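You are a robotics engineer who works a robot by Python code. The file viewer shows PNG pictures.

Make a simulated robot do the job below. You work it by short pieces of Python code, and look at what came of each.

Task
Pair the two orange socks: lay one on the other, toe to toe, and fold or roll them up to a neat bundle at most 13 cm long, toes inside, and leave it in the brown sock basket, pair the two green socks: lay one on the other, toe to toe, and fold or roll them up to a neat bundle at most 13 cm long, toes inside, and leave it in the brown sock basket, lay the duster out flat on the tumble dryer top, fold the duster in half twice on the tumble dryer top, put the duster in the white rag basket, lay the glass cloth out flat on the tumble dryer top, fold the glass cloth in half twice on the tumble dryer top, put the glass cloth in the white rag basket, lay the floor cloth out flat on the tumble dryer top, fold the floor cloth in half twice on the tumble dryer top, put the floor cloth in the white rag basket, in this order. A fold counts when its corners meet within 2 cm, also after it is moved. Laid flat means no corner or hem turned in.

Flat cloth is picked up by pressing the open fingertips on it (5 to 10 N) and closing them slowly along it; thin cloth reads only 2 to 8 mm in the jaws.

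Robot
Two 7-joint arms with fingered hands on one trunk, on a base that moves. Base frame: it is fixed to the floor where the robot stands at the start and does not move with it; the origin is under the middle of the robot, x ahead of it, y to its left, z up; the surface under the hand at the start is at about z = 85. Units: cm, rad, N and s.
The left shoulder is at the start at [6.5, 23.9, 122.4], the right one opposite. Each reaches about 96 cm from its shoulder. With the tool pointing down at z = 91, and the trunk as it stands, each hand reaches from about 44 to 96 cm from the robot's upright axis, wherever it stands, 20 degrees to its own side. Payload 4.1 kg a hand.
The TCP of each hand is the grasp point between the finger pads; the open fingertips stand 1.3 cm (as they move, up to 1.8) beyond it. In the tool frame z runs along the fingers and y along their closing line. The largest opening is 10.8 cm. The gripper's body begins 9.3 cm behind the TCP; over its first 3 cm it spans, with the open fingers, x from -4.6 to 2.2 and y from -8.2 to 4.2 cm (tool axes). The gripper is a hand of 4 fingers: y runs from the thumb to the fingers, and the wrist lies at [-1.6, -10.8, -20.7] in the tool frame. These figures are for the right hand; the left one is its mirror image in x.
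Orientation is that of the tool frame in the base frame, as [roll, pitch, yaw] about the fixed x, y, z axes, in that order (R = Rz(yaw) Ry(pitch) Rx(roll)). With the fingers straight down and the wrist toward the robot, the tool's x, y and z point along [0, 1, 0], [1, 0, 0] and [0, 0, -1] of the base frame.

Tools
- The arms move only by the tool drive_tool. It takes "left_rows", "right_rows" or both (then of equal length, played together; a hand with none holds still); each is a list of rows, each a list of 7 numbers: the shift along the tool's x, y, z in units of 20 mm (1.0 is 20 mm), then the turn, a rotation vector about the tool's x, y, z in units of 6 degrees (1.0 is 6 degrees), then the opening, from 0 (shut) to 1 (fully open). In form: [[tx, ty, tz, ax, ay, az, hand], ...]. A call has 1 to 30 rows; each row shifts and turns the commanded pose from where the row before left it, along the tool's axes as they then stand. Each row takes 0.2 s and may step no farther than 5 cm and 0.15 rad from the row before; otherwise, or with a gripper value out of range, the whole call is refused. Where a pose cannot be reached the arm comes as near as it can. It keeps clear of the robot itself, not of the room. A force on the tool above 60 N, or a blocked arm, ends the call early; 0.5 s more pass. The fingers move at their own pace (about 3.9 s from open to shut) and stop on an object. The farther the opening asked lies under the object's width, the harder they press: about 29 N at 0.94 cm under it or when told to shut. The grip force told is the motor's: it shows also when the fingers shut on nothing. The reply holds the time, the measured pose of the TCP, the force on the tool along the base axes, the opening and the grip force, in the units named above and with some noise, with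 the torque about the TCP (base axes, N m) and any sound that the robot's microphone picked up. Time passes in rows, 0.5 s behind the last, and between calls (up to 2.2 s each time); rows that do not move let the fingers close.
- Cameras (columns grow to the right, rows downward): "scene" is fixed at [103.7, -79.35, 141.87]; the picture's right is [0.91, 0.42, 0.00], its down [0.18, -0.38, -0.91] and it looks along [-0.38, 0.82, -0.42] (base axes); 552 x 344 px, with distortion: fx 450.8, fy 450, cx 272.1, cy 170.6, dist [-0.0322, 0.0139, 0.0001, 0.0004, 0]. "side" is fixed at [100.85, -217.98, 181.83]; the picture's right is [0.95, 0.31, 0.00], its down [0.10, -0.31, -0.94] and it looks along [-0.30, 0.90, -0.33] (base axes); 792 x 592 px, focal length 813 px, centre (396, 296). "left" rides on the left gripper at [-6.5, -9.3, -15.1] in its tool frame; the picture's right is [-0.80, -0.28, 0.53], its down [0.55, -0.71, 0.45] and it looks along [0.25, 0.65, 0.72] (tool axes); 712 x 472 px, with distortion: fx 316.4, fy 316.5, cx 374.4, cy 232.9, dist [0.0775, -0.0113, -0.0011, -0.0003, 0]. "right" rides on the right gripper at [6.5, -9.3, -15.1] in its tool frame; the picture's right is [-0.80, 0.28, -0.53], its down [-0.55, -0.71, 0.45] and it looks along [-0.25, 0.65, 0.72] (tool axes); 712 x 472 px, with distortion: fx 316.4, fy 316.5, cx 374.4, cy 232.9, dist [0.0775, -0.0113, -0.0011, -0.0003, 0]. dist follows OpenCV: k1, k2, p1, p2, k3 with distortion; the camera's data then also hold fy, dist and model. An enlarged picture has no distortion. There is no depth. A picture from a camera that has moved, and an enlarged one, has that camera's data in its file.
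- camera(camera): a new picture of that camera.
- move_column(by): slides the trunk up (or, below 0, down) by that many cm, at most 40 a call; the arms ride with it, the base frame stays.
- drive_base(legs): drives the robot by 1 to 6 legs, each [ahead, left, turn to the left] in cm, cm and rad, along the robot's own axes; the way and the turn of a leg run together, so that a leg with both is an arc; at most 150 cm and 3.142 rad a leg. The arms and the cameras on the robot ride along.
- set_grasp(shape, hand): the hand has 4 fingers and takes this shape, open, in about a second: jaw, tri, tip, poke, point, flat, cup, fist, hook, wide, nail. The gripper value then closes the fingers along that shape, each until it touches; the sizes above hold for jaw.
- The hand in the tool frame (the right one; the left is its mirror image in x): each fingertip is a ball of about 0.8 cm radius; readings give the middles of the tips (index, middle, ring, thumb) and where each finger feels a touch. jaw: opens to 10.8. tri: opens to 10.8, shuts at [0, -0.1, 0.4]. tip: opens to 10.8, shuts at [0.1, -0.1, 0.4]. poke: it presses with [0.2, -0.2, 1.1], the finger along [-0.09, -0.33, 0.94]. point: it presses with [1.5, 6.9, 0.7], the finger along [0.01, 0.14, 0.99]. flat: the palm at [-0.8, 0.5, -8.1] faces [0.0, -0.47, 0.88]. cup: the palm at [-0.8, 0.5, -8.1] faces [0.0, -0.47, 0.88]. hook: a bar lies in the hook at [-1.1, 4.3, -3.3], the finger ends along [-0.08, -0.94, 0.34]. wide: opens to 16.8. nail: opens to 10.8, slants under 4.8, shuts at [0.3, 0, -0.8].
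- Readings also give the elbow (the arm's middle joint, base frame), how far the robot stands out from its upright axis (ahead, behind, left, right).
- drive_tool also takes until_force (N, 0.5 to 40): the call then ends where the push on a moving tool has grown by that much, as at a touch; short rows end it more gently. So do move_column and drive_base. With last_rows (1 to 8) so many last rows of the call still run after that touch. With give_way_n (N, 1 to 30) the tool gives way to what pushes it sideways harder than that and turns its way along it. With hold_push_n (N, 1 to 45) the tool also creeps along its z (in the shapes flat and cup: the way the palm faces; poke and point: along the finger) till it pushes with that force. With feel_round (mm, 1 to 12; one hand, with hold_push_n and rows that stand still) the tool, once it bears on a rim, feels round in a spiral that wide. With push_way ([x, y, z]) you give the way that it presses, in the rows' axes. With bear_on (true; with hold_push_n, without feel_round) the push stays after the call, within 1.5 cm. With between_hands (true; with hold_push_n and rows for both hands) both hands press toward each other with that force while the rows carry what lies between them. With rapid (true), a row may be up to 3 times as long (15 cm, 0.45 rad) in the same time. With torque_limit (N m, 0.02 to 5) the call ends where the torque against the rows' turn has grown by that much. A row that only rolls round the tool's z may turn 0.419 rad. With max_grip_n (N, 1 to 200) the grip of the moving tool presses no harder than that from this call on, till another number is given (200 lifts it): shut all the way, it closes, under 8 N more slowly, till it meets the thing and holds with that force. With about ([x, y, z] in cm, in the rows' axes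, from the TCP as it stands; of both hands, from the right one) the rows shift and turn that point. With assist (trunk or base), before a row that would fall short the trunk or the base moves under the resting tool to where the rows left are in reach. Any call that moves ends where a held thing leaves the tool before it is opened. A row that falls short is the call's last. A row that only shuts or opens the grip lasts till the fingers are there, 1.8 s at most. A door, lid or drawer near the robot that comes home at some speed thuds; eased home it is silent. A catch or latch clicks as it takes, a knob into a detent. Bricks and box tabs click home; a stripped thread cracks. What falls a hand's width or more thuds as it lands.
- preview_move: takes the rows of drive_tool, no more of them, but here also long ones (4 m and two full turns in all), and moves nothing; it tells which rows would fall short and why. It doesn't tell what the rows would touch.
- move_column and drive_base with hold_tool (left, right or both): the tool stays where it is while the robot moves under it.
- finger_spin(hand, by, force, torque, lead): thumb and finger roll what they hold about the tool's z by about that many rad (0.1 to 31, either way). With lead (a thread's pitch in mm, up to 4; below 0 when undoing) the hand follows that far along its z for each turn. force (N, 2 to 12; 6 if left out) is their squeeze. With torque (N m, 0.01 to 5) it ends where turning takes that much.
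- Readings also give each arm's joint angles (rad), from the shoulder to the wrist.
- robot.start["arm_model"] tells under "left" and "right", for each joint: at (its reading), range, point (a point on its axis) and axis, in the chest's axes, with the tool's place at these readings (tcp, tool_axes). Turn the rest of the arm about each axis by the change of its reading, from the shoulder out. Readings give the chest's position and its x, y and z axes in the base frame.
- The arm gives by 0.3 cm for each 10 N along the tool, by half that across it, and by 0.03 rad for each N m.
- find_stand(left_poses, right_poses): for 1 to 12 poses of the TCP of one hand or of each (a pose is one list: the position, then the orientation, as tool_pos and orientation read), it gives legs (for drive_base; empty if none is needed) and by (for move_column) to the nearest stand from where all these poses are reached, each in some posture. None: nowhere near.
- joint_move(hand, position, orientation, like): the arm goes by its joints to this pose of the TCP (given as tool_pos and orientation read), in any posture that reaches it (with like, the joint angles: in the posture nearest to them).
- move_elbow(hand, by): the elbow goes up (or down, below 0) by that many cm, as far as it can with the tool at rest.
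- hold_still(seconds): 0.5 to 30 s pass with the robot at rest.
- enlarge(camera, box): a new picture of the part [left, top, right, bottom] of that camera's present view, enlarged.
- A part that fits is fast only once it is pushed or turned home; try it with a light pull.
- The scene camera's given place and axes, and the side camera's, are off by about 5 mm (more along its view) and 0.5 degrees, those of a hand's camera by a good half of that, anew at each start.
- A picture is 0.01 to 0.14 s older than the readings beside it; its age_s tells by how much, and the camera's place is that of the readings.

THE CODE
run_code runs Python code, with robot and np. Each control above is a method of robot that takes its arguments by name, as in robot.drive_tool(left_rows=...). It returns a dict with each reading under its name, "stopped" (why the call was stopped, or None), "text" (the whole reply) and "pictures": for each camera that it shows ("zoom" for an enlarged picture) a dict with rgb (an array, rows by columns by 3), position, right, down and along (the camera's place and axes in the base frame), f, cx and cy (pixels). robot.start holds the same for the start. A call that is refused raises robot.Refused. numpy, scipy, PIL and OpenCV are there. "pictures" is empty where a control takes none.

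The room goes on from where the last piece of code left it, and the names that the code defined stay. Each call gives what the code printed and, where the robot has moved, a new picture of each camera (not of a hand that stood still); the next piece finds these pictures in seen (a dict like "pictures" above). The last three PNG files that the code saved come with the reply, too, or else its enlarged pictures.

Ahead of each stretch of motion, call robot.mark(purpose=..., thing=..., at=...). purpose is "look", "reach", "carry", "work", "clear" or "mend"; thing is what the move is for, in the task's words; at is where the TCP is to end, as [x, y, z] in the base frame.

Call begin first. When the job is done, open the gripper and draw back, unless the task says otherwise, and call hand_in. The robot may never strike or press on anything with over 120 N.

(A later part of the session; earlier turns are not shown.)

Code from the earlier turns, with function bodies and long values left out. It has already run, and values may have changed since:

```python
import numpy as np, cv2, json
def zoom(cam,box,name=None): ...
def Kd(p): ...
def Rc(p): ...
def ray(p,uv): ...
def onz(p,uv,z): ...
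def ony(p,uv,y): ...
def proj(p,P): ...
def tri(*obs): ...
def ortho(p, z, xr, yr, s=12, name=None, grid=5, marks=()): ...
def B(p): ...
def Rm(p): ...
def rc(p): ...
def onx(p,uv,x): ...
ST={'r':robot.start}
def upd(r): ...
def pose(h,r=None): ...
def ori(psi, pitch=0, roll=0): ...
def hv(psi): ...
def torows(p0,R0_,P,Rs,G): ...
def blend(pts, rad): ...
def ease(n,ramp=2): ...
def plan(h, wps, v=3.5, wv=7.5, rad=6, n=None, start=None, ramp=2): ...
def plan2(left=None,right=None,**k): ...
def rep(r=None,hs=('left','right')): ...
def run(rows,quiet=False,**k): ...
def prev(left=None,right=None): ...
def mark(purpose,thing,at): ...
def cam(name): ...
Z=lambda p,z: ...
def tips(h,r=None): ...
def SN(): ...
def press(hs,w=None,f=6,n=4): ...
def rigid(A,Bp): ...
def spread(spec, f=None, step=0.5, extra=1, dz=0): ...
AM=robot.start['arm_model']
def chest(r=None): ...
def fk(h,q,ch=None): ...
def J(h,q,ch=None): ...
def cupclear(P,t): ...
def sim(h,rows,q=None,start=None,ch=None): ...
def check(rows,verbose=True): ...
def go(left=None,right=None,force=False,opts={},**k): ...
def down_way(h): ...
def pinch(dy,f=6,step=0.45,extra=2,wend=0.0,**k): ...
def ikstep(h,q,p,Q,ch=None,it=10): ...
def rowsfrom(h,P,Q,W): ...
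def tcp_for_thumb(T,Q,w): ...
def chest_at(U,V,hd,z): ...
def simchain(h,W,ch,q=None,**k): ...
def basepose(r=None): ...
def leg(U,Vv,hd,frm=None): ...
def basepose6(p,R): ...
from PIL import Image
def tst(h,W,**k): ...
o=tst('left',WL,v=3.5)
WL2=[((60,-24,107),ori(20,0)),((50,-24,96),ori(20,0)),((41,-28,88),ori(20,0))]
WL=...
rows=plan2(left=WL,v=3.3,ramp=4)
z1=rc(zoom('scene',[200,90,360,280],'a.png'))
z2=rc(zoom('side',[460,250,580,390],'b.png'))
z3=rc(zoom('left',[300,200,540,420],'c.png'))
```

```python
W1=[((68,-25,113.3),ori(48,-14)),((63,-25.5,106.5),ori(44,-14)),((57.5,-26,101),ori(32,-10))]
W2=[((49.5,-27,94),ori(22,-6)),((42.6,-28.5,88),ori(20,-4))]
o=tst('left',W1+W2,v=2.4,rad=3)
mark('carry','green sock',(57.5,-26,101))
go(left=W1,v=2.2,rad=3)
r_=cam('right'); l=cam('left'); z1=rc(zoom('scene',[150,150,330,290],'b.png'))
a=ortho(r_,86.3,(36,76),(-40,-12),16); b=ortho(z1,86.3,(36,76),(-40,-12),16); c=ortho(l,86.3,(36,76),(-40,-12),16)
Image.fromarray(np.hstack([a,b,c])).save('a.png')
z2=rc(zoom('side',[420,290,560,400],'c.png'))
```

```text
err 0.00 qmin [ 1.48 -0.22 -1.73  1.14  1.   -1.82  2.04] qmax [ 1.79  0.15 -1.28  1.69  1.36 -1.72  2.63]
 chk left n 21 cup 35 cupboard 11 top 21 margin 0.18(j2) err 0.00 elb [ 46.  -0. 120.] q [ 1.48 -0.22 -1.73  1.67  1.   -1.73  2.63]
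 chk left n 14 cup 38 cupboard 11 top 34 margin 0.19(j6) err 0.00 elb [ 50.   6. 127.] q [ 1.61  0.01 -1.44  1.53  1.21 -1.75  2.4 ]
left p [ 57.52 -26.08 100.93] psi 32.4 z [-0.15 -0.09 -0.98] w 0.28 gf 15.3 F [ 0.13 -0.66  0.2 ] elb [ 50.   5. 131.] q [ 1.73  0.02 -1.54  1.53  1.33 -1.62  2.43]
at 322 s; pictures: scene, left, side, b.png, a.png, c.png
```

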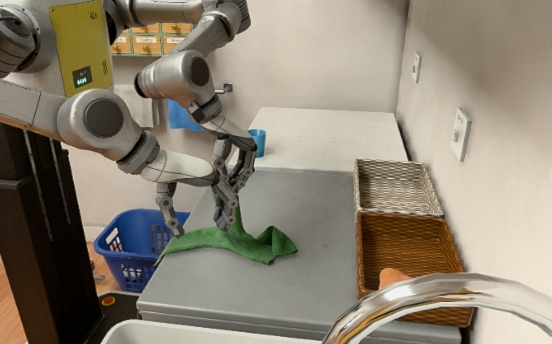

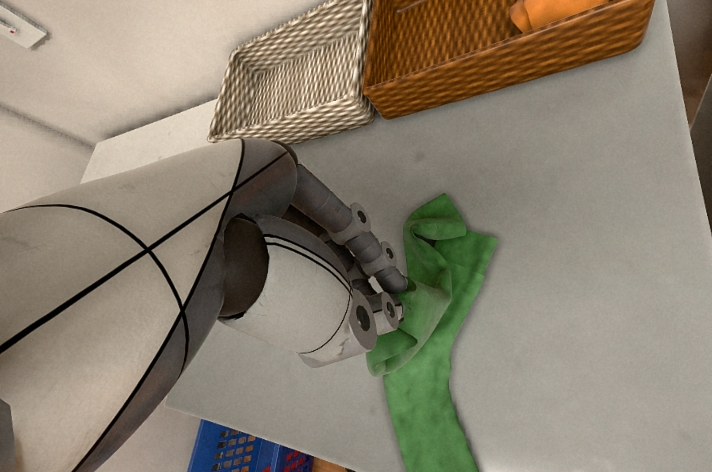

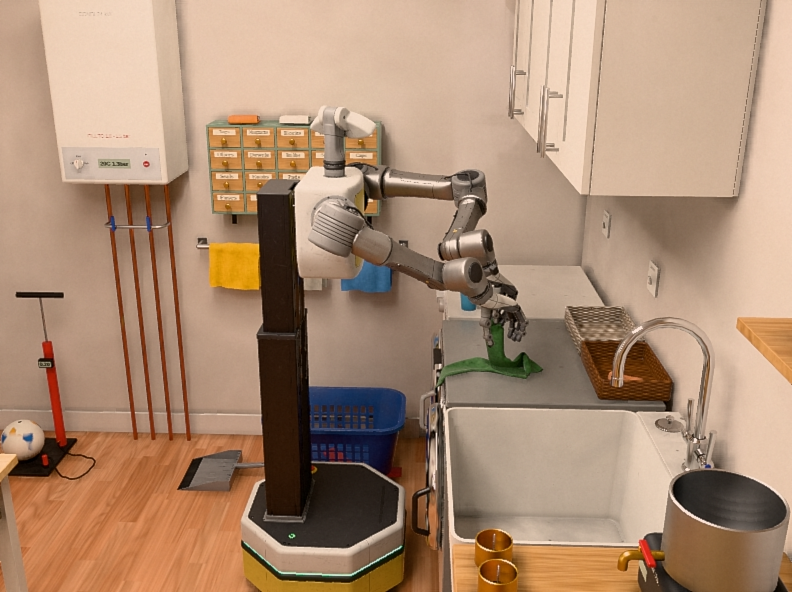

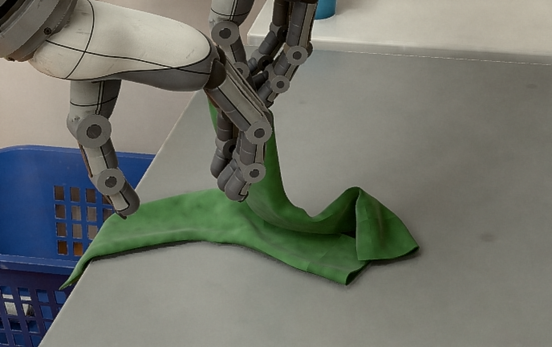

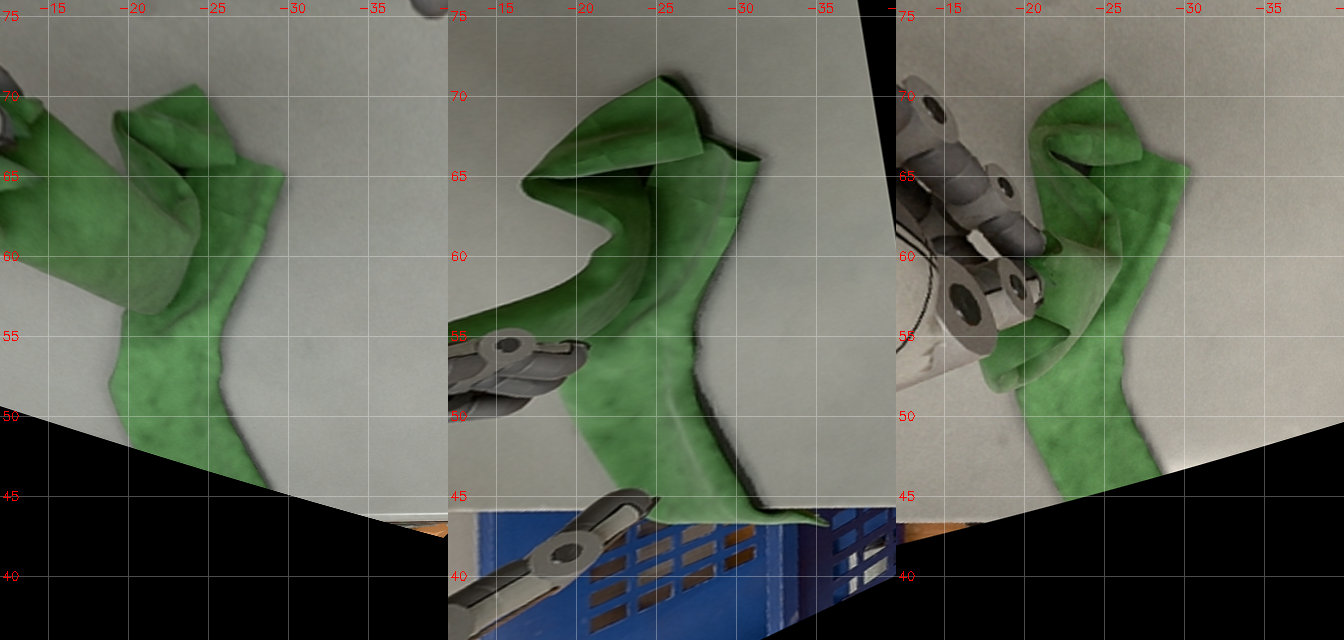

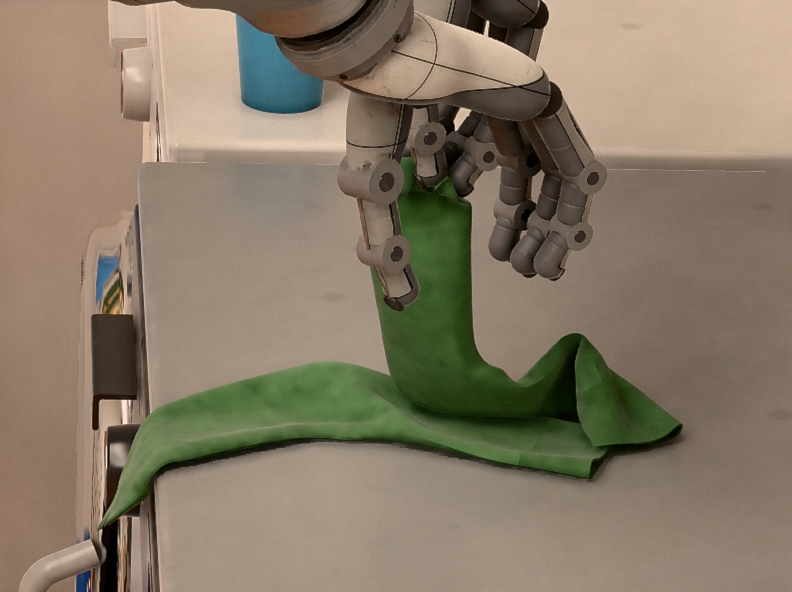

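```python
mark('carry','green sock',(45,-29,92))
go(left=[((51,-28,97.5),ori(24,-8)),((45,-29.2,92.3),ori(20,-6))],v=1.8,rad=3)
def three(name='a.png',z=86.3,ur=(36,76),vr=(-40,-12),s=16,box=[150,150,330,290]):
    global r_,l,z1
    r_=cam('right'); l=cam('left'); z1=rc(zoom('scene',box))
    Image.fromarray(np.hstack([ortho(p,z,ur,vr,s) for p in (r_,z1,l)])).save(name)
three()
z2=rc(zoom('side',[420,290,560,400],'c.png'))
```

```text
chk left n 11 cup 40 cupboard 22 top 25 margin 0.23(j2) err 0.00 elb [ 47.  -1. 127.] q [ 1.67 -0.17 -1.7   1.69  1.17 -1.6   2.62]
left p [ 45.05 -29.2   92.34] psi 20.2 z [-0.1  -0.04 -0.99] w 0.28 gf 15.1 F [-0.13  1.39  0.7 ] elb [ 47.   1. 125.] q [ 1.61 -0.17 -1.67  1.69  1.12 -1.66  2.59]
at 325 s; pictures: scene, left, side, a.png, c.png
```

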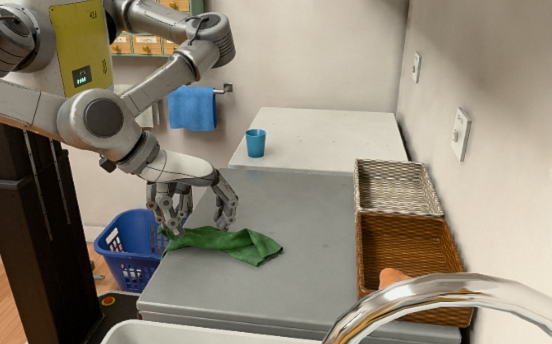

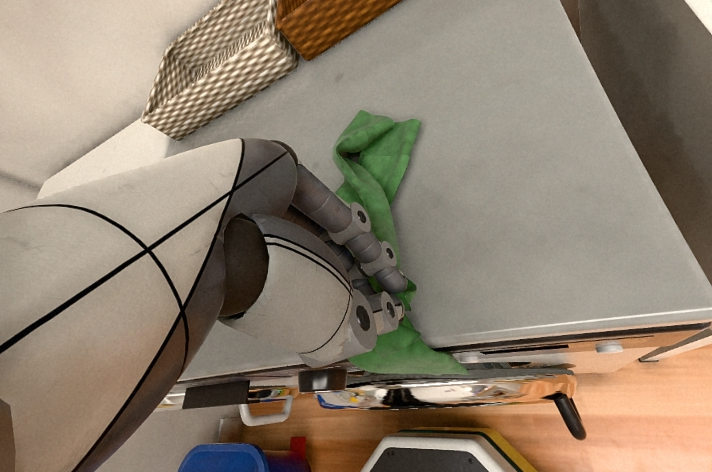

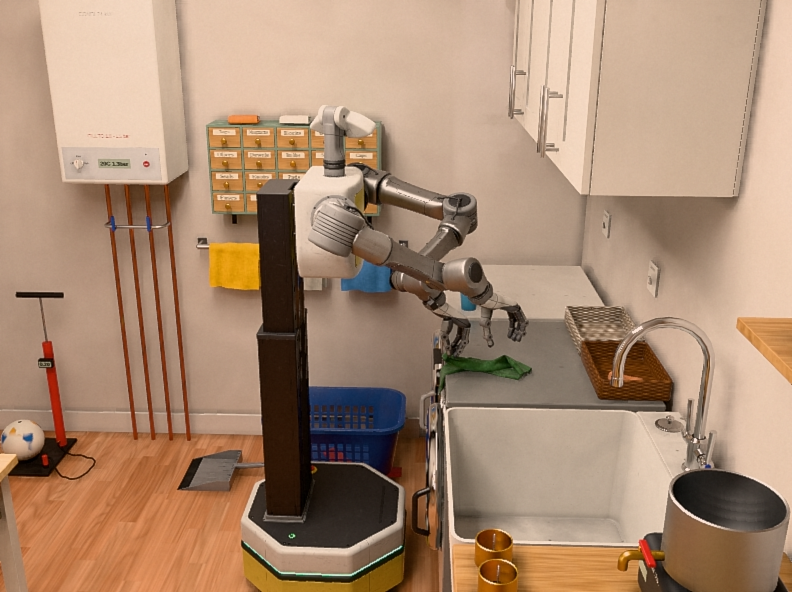

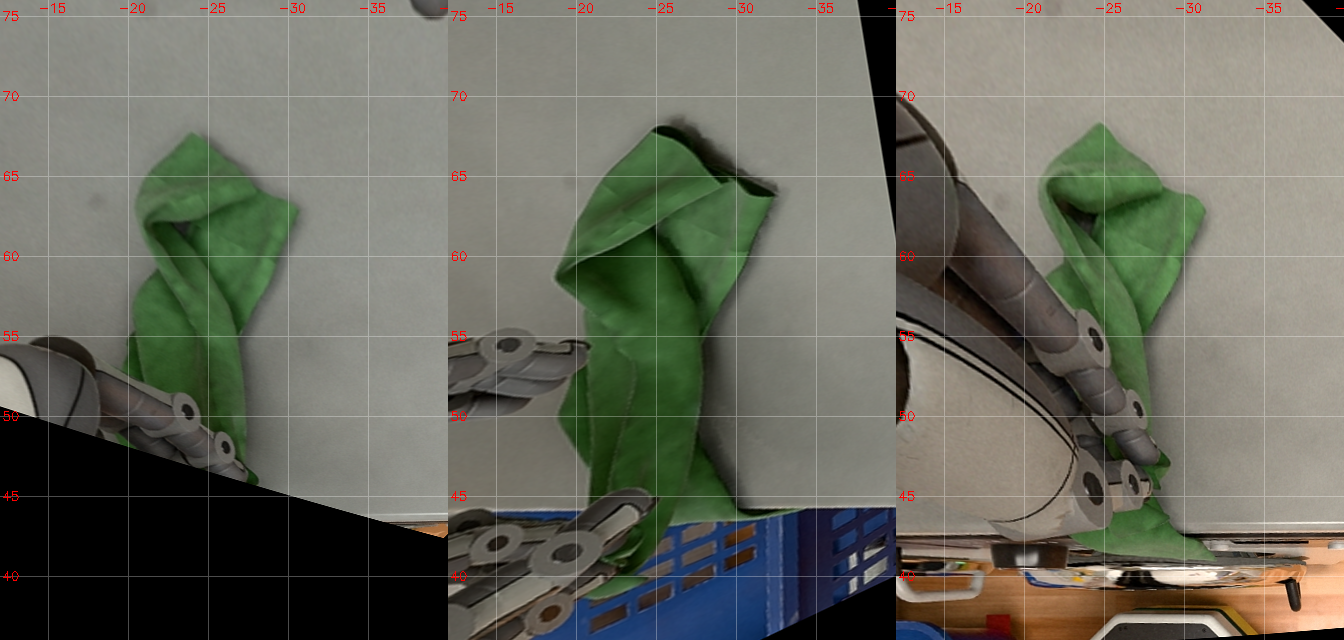

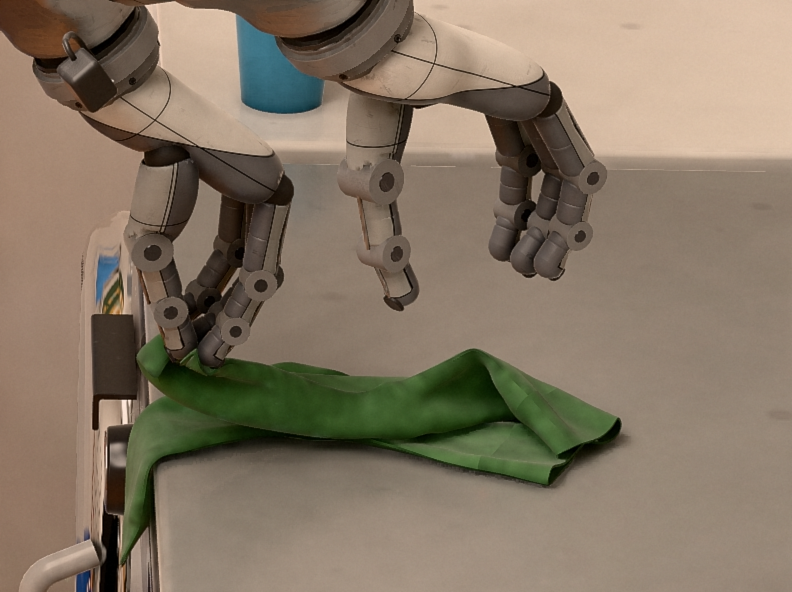

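```python
mark('carry','green sock',(42.8,-30,88.2))
go(left=[((44,-30.6,90),ori(16,-5)),((42.8,-30.2,88.2),ori(16,-4))],v=1.2,rad=1)
three()
z2=rc(zoom('side',[420,310,550,400],'c.png'))
z3=rc(zoom('left',[260,60,480,260],'b.png'))
```

```text
chk left n 7 cup 39 cupboard 28 top 21 margin 0.15(j2) err 0.00 elb [ 45.  -2. 123.] q [ 1.58 -0.25 -1.77  1.64  1.05 -1.62  2.6 ]
left p [ 42.79 -30.11  88.18] psi 15.6 z [-0.07 -0.02 -1.  ] w 0.28 gf 15.1 F [-1.15  2.19  0.2 ] elb [ 45.   1. 117.] q [ 1.4  -0.24 -1.68  1.63  0.89 -1.77  2.48]
at 328 s; pictures: scene, left, side, a.png, c.png, b.png
```

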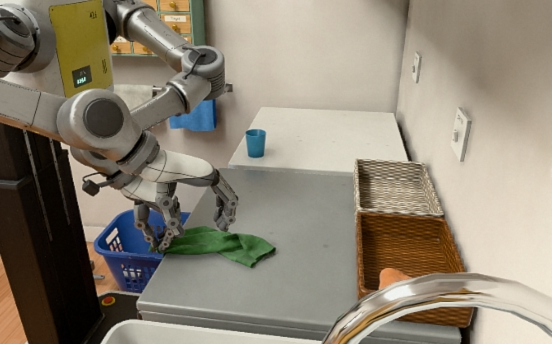

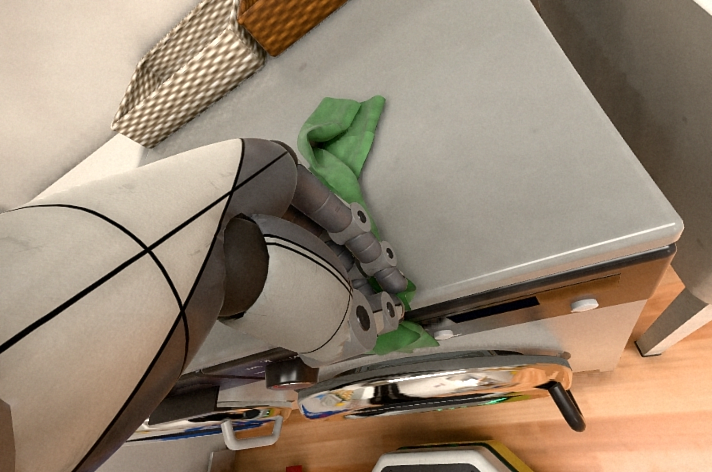

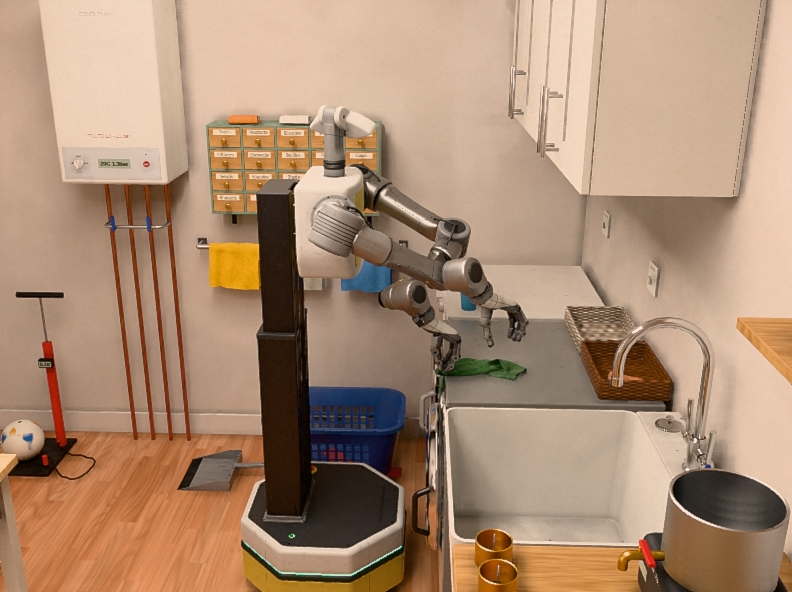

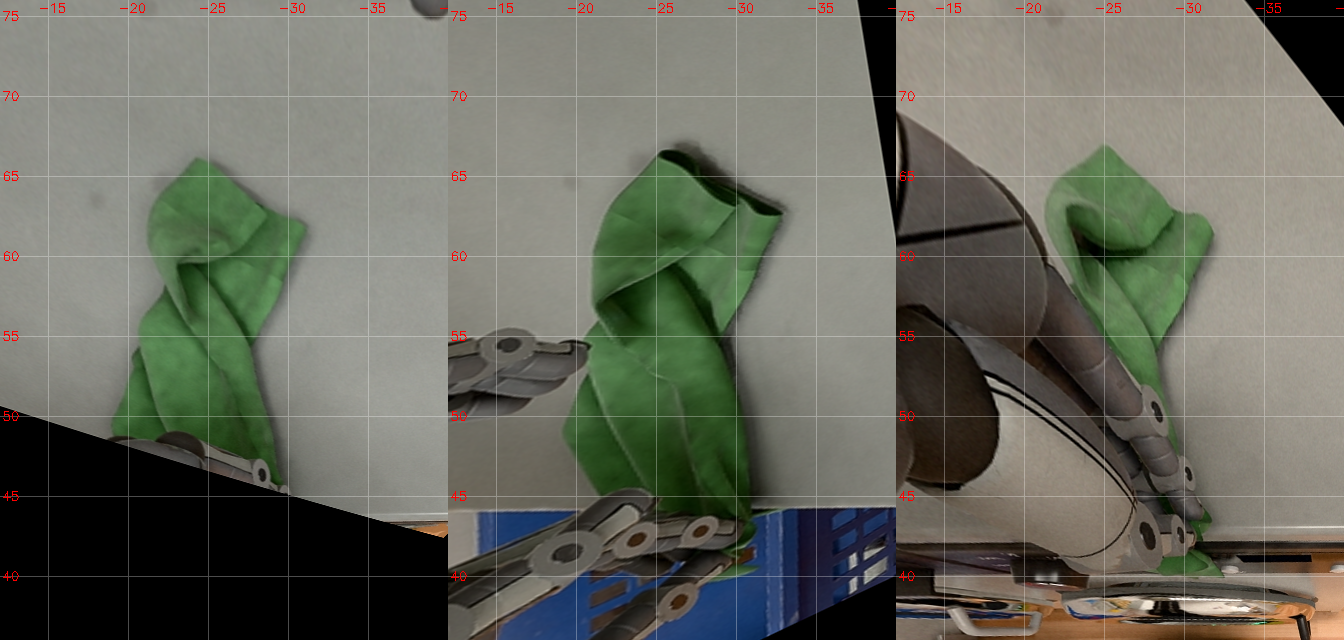

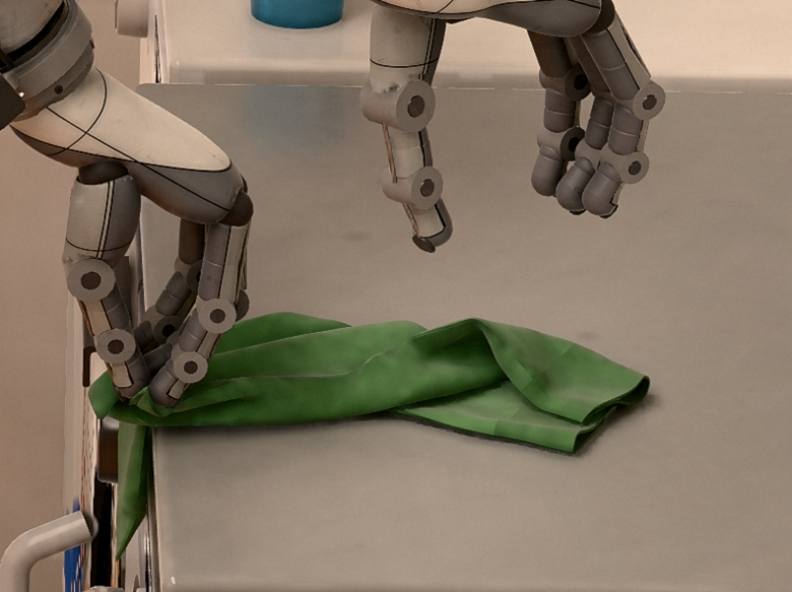

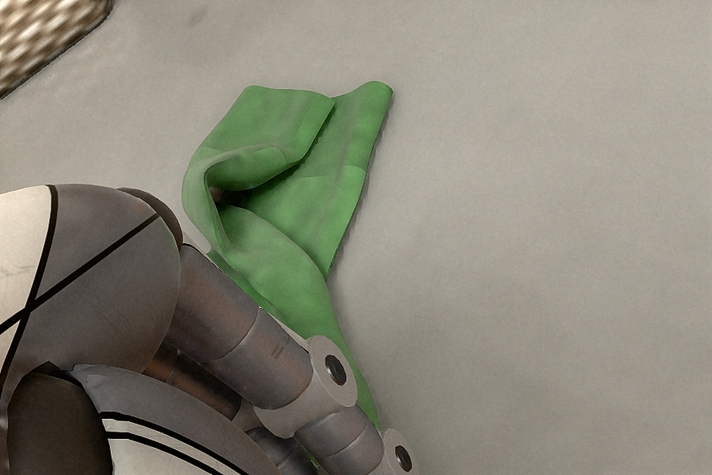

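```python
Q=ori(0,-24); Q2=ori(12,-24); ft=np.array(ST['r']['right_fingertips'])
Pa=np.array([61.7,-28.2,86.2])-Q@ft[1]; Pb=np.array([65.6,-27.9,86.2])-Q2@ft[1]; print(Pa,Pb,(ft@Q.T+Pa).round(1))
mark('mend','green sock',Pb)
ra,_=plan('right',[(Pa+[0.5,-2,5],Q),(Pa,Q)],v=2.6,rad=3); rb,_=plan('right',[(Pb,Q2)],start=(Pa,Q),n=8)
rows={'right_rows':ra+rb}
print(check(rows)); t=robot.preview_move(**rows)['text']; print(t[:200])
if 'every row is in reach' in t: run(rows)
three()
z2=rc(zoom('side',[420,310,550,400],'c.png'))
z3=rc(zoom('left',[260,60,480,260],'b.png'))
```

```text
[ 58.85 -27.19  87.89] [ 62.61 -27.5   87.89] [[ 61.6 -26.4  86.2]
 [ 61.7 -28.2  86.2]
 [ 61.8 -30.   86.6]
 [ 55.7 -27.5  88.9]]
 chk right n 20 cup 54 cupboard 29 top 21 margin 0.21(j4) err 0.00 elb [ 39. -55. 119.] q [ 0.95  1.03 -1.27  1.95  1.03 -1.21  0.97]
True
every row is in reach
right fingertips at the last pose, as now bent (base frame): [[69.7, -7.5, 86.3], [70.7, -9.0, 86.3], [71.6, -10.5, 86.6], [65.0, -11.2, 89.0]]
right p [ 62.56 -27.33  87.95] psi 12.4 z [-0.39 -0.08 -0.92] w 5.05 gf 0.0 F [ 0.54 -1.4  -1.1 ] elb [ 39. -54. 119.] q [ 0.94  1.03 -1.26  1.96  1.03 -1.2   0.97]
at 333 s; pictures: scene, right, side, a.png, c.png, b.png
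```

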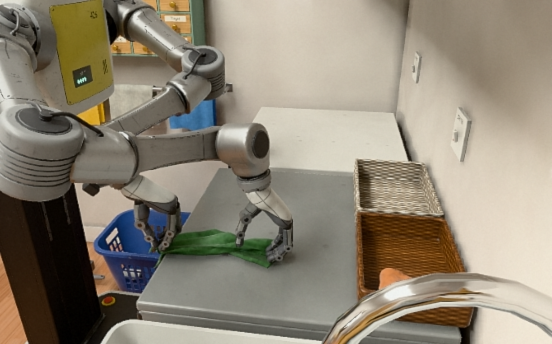

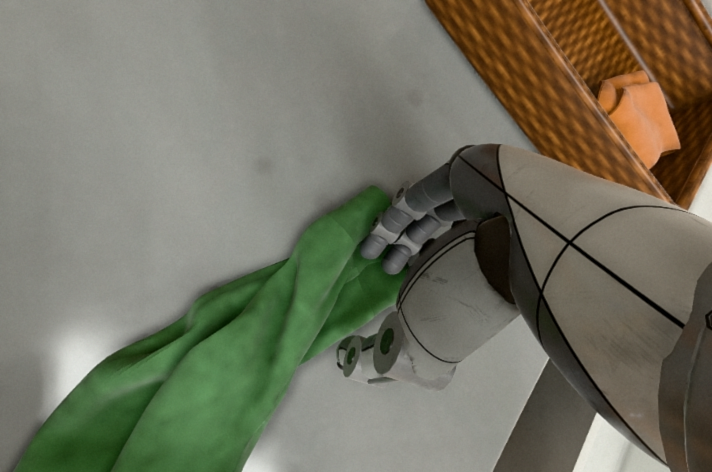

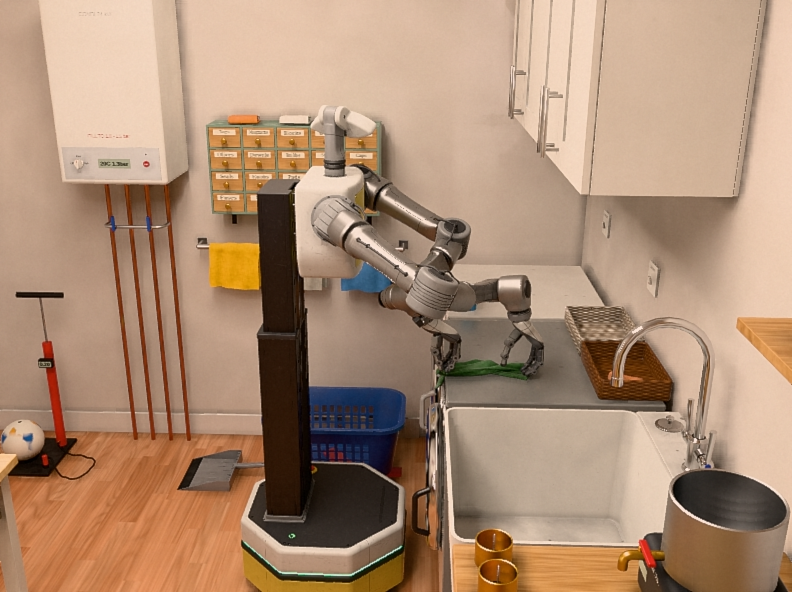

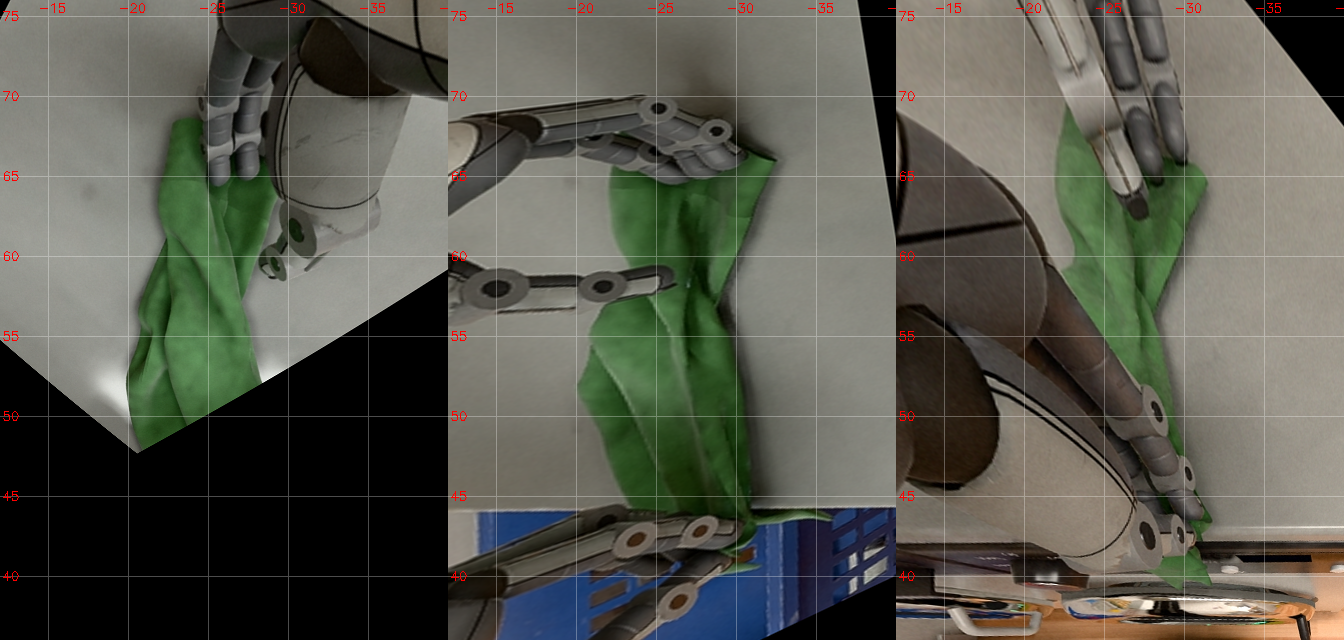

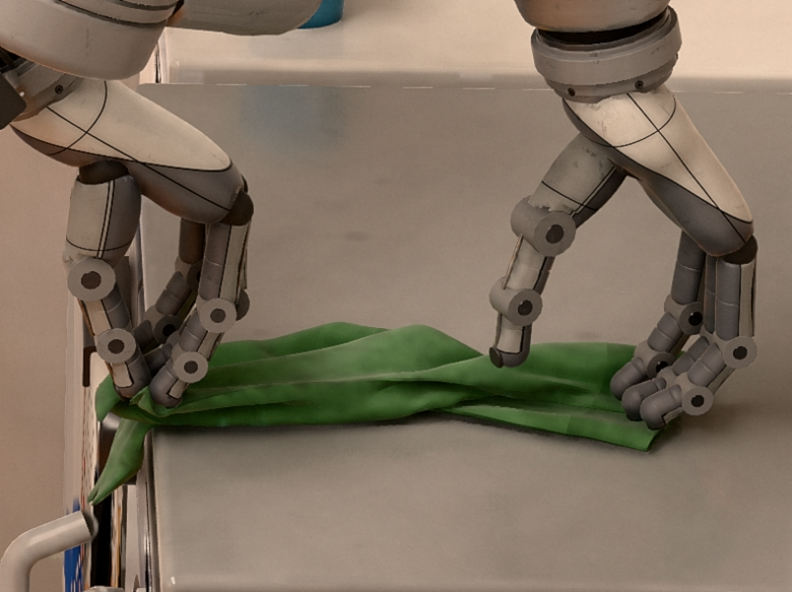

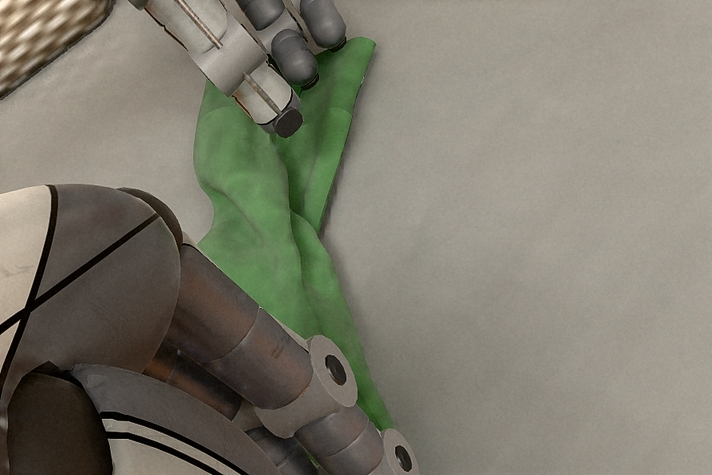

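```python
mark('clear','green sock',(40,-12,102))
spread({'left':(2.4,-0.5)},step=0.7,extra=0)
pL,QL=pose('left'); pR,QR=pose('right')
WL=[(pL+[-1.8,-0.2,0.8],QL,3.5),(pL+[-2,2,7],QL,5),((42,-2,104),ori(0,-4),5)]
WR=[(pR+[0,0,3],QR,5),((55,-31,98),ori(18,0),5),((45,-33,100),ori(24,20),5)]
go(left=WL,right=WR,v=3,rad=2.5)
three()
z2=rc(zoom('side',[420,310,550,400],'c.png'))
```

```text
left p [ 41.97 -30.4   88.22] psi 15.6 z [-0.07 -0.02 -1.  ] w 2.09 gf 0.0 F [0.28 1.38 0.5 ] elb [ 44.   0. 117.] q [ 1.39 -0.26 -1.68  1.62  0.89 -1.78  2.5 ]
 chk left n 14 cup 28 cupboard 26 top 22 margin 0.00(j4) err 5.23 elb [ 51.  26. 121.] q [ 1.31  0.47 -1.39  2.51  0.94 -2.01  2.18]
 chk right n 14 cup 55 cupboard 31 top 22 margin 0.00(j4) err 0.00 elb [ 16. -65. 136.] q [ 0.83  1.83 -1.81  2.49 -0.85 -0.57  2.13]
PREVIEW left hand would fall short: row 11, 12, 13, 14 (row 11: joint 4, 6 at its end (1 is at the shoulder); short by 1.6 cm and 0.017 rad; another posture of the arm reaches the last pose; with assist the robot looks for a place from which the rows are in reach)
left fingertips at the last pose, as now bent (base frame): [[43.0, 9.1, 103.3], [42.5, 10.9, 103.4], [42.0, 12.6, 103.8], [38.9, 8.9, 103.7]]
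right fingertips at the last pose, as now bent (base frame): [[54.1, -16.9, 100.7], [55.4, -18.3, 100.8], [56.4, -19.8, 101.2], [50.1, -21.8, 98.6]]
NOT MOVED
at 335 s; pictures: scene, left, side, a.png, c.png
```

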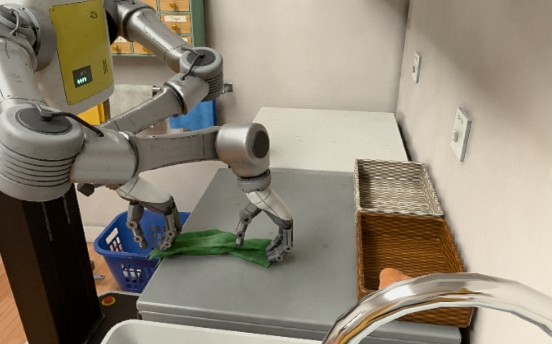

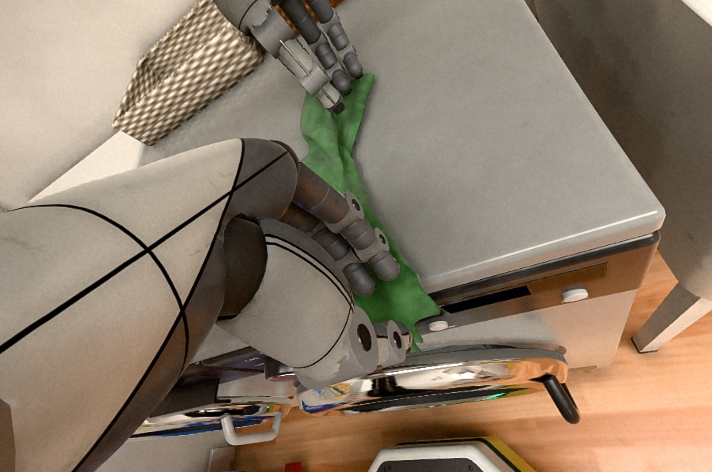

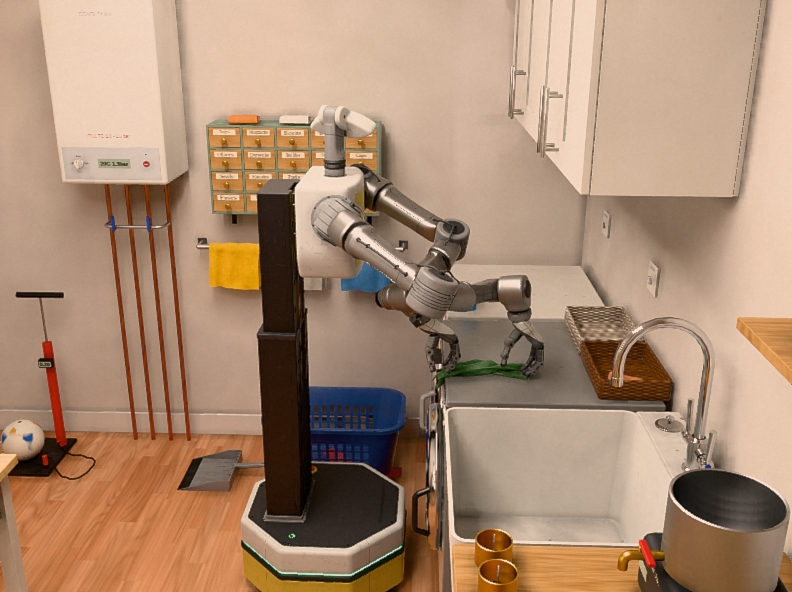

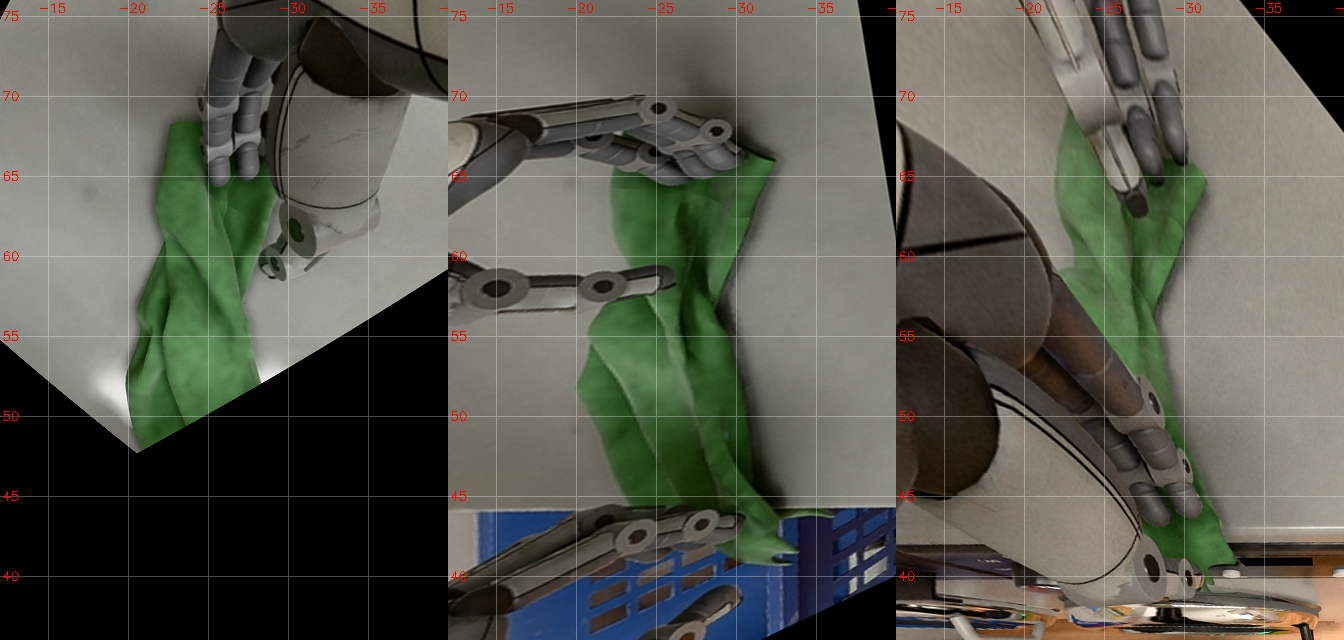

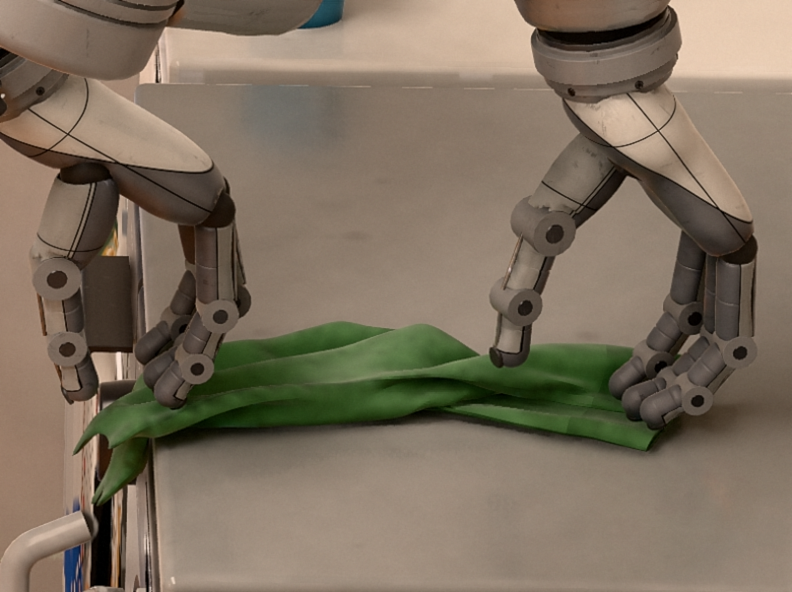

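```python
print(basepose(), chest()[0], AM['right']['range'])
pL,QL=pose('left'); pR,QR=pose('right')
WL=[(pL+[-0.8,0,1.5],QL,3.5),(pL+[0,2,7],QL,5),((52,-6,103),ori(-25,-4),5),((58,6,104),ori(-35,0),5)]
o=tst('left',WL,v=3,rad=2.5)
Qs=ori(22,65)
for U in (4.8,-2,-8,-14):
    ch=chest_at(U+chest()[0][0]-basepose()[0],chest()[0][1],0,chest()[0][2])
    print('base U',U)
    off=np.array([U-4.8,0,0])
    WR=[(pR+off+[0,0,4],QR,5),((48,-33,96),ori(22,25),5),((38,-32,86),Qs,5),((41,-30,83.5),Qs,5),((41,-30,87),Qs,0),((48,-28,94),ori(15,15)),((62,-26,88),ori(0,-35))]
    o=simchain('right',WR,ch)
    print([ (x[2].round(0),x[1][3].round(0),x[1][5].round(0)) for x in o[::8]])
```

```text
(np.float64(4.7842521387536925), np.float64(-2.945069009858805), np.float64(-0.1874353109808539)) [  5.35  -3.31 127.49] [[-1.15192, 2.96706], [-0.40143, 2.56563], [-2.56563, 2.56563], [0.03491, 2.51327], [-2.86234, 2.86234], [-2.00713, 2.00713], [-3.00197, 3.00197]]
err 0.00 qmin [ 1.4  -0.25 -1.66  1.65  0.69 -1.91  1.29] qmax [ 1.48  1.12 -1.55  2.43  0.95 -0.96  2.51]
 chk left n 18 cup 29 cupboard 22 top 22 margin 0.08(j4) err 0.00 elb [ 42.  46. 132.] q [ 1.4   1.12 -1.61  2.41  0.7  -0.96  1.29]
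base U 4.8
right start [ 62.53 -27.41  88.37] err 5.14 qmin [-0.64 -0.14 -1.26  1.52 -2.86 -1.24  0.97] qmax [0.97 1.47 0.32 2.43 1.07 2.01 3.  ] elb [ 35. -35.  97.] cup 55
[(array([ 63., -27.,  89.]), array([ 39., -55., 119.]), array([ 61., -29., 113.])), (array([ 49., -32.,  95.]), array([ 12., -65., 120.]), array([ 32., -41., 109.])), (array([ 42., -30.,  88.]), array([ -6., -22.,  94.]), array([ 21., -40.,  87.])), (array([ 51., -28.,  93.]), array([ 13., -37.,  90.]), array([ 38., -32., 112.]))]
base U -2
right start [ 55.73 -27.41  88.37] err 0.00 qmin [-0.53  0.02 -1.3   1.54 -1.29 -1.31  0.9 ] qmax [1.1  1.38 0.14 2.35 1.32 0.86 1.91] elb [ 38. -48. 119.] cup 53
[(array([ 56., -27.,  90.]), array([ 32., -55., 119.]), array([ 54., -29., 113.])), (array([ 47., -32.,  94.]), array([  8., -64., 116.]), array([ 30., -41., 108.])), (array([ 42., -30.,  88.]), array([-11., -30.,  92.]), array([ 21., -40.,  89.])), (array([ 52., -27.,  92.]), array([ 24., -60., 118.]), array([ 41., -32., 113.]))]
base U -8
right start [ 49.73 -27.41  88.37] err 0.00 qmin [-0.4   0.1  -1.33  1.22 -0.97 -1.29  0.76] qmax [1.18 1.33 0.05 2.23 1.4  0.73 1.63] elb [ 35. -42. 120.] cup 53
[(array([ 50., -27.,  90.]), array([ 26., -55., 119.]), array([ 48., -29., 113.])), (array([ 47., -32.,  94.]), array([  5., -63., 114.]), array([ 30., -41., 108.])), (array([ 42., -30.,  88.]), array([-12., -34.,  91.]), array([ 21., -40.,  89.])), (array([ 52., -27.,  92.]), array([ 21., -58., 118.]), array([ 42., -32., 113.]))]
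base U -14
right start [ 43.73 -27.41  88.37] err 0.00 qmin [-0.26  0.18 -1.33  0.66 -0.74 -1.29  0.45] qmax [ 1.27  1.26 -0.02  2.13  1.49  0.63  1.41] elb [ 32. -33. 120.] cup 53
[(array([ 44., -27.,  90.]), array([ 20., -55., 119.]), array([ 42., -29., 113.])), (array([ 46., -32.,  94.]), array([  3., -62., 113.]), array([ 29., -41., 108.])), (array([ 42., -30.,  88.]), array([-12., -37.,  91.]), array([ 21., -40.,  89.])), (array([ 52., -27.,  92.]), array([ 18., -56., 118.]), array([ 41., -32., 113.]))]
at 335 s; pictures: none, as the robot has not moved
```

```python
WL=[(pL+[-0.8,0,1.5],QL,3.5),(pL+[0,2,7],QL,5),((53,-7,102),ori(-25,-4),5),((60,2,103),ori(-40,0),5)]
WR=[(pR+[0,0,3.5],QR,5),((61,-31,97),ori(20,15),5)]
mark('clear','green socks',(46,-31,97))
go(left=WL,right=WR,v=3.2,rad=2.5)
r=upd(robot.drive_base(legs=[leg(-10,-3,0)])); rep(); print(basepose(),chest()[0])
three(ur=(34,74))
z2=rc(zoom('side',[420,310,550,400],'c.png'))
```

```text
chk left n 16 cup 30 cupboard 22 top 22 margin 0.11(j6) err 0.00 elb [ 45.  42. 132.] q [ 1.44  1.01 -1.64  2.3   0.73 -0.9   1.23]
 chk right n 16 cup 55 cupboard 31 top 22 margin 0.23(j4) err 0.00 elb [ 24. -63. 120.] q [ 0.5   1.36 -1.01  2.28  0.2  -0.73  1.22]
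left p [ 59.87   2.12 103.02] psi -39.8 z [ 0.  0. -1.] w 4.55 gf 0.1 F [-0.06 -1.33  1.2 ] elb [ 45.  41. 137.] q [ 1.63  1.   -1.87  2.29  0.65 -0.77  1.4 ]
right p [ 61.03 -30.99  97.05] psi 20.3 z [ 0.24  0.08 -0.97] w 5.04 gf 0.0 F [ 0.97  0.14 -2.8 ] elb [ 24. -63. 120.] q [ 0.51  1.36 -1.02  2.28  0.21 -0.73  1.22]
left p [ 45.53   2.17 103.03] psi -39.7 z [ 0.  0. -1.] w 4.55 gf 0.0 F [ 0.49 -0.86 -0.8 ] elb [ 31.  41. 137.] q [ 1.63  1.   -1.87  2.29  0.65 -0.77  1.4 ]
right p [ 46.72 -30.91  97.05] psi 20.4 z [ 0.24  0.08 -0.97] w 5.04 gf 0.0 F [ 0.34 -1.03 -2.7 ] elb [ 10. -63. 120.] q [ 0.51  1.36 -1.02  2.28  0.21 -0.73  1.22]
(np.float64(-9.396255312460712), np.float64(-3.0868731919296355), np.float64(-0.24473109049393627)) [ -9.05  -3.13 127.34]
at 341 s; pictures: scene, right, left, side, a.png, c.png
```

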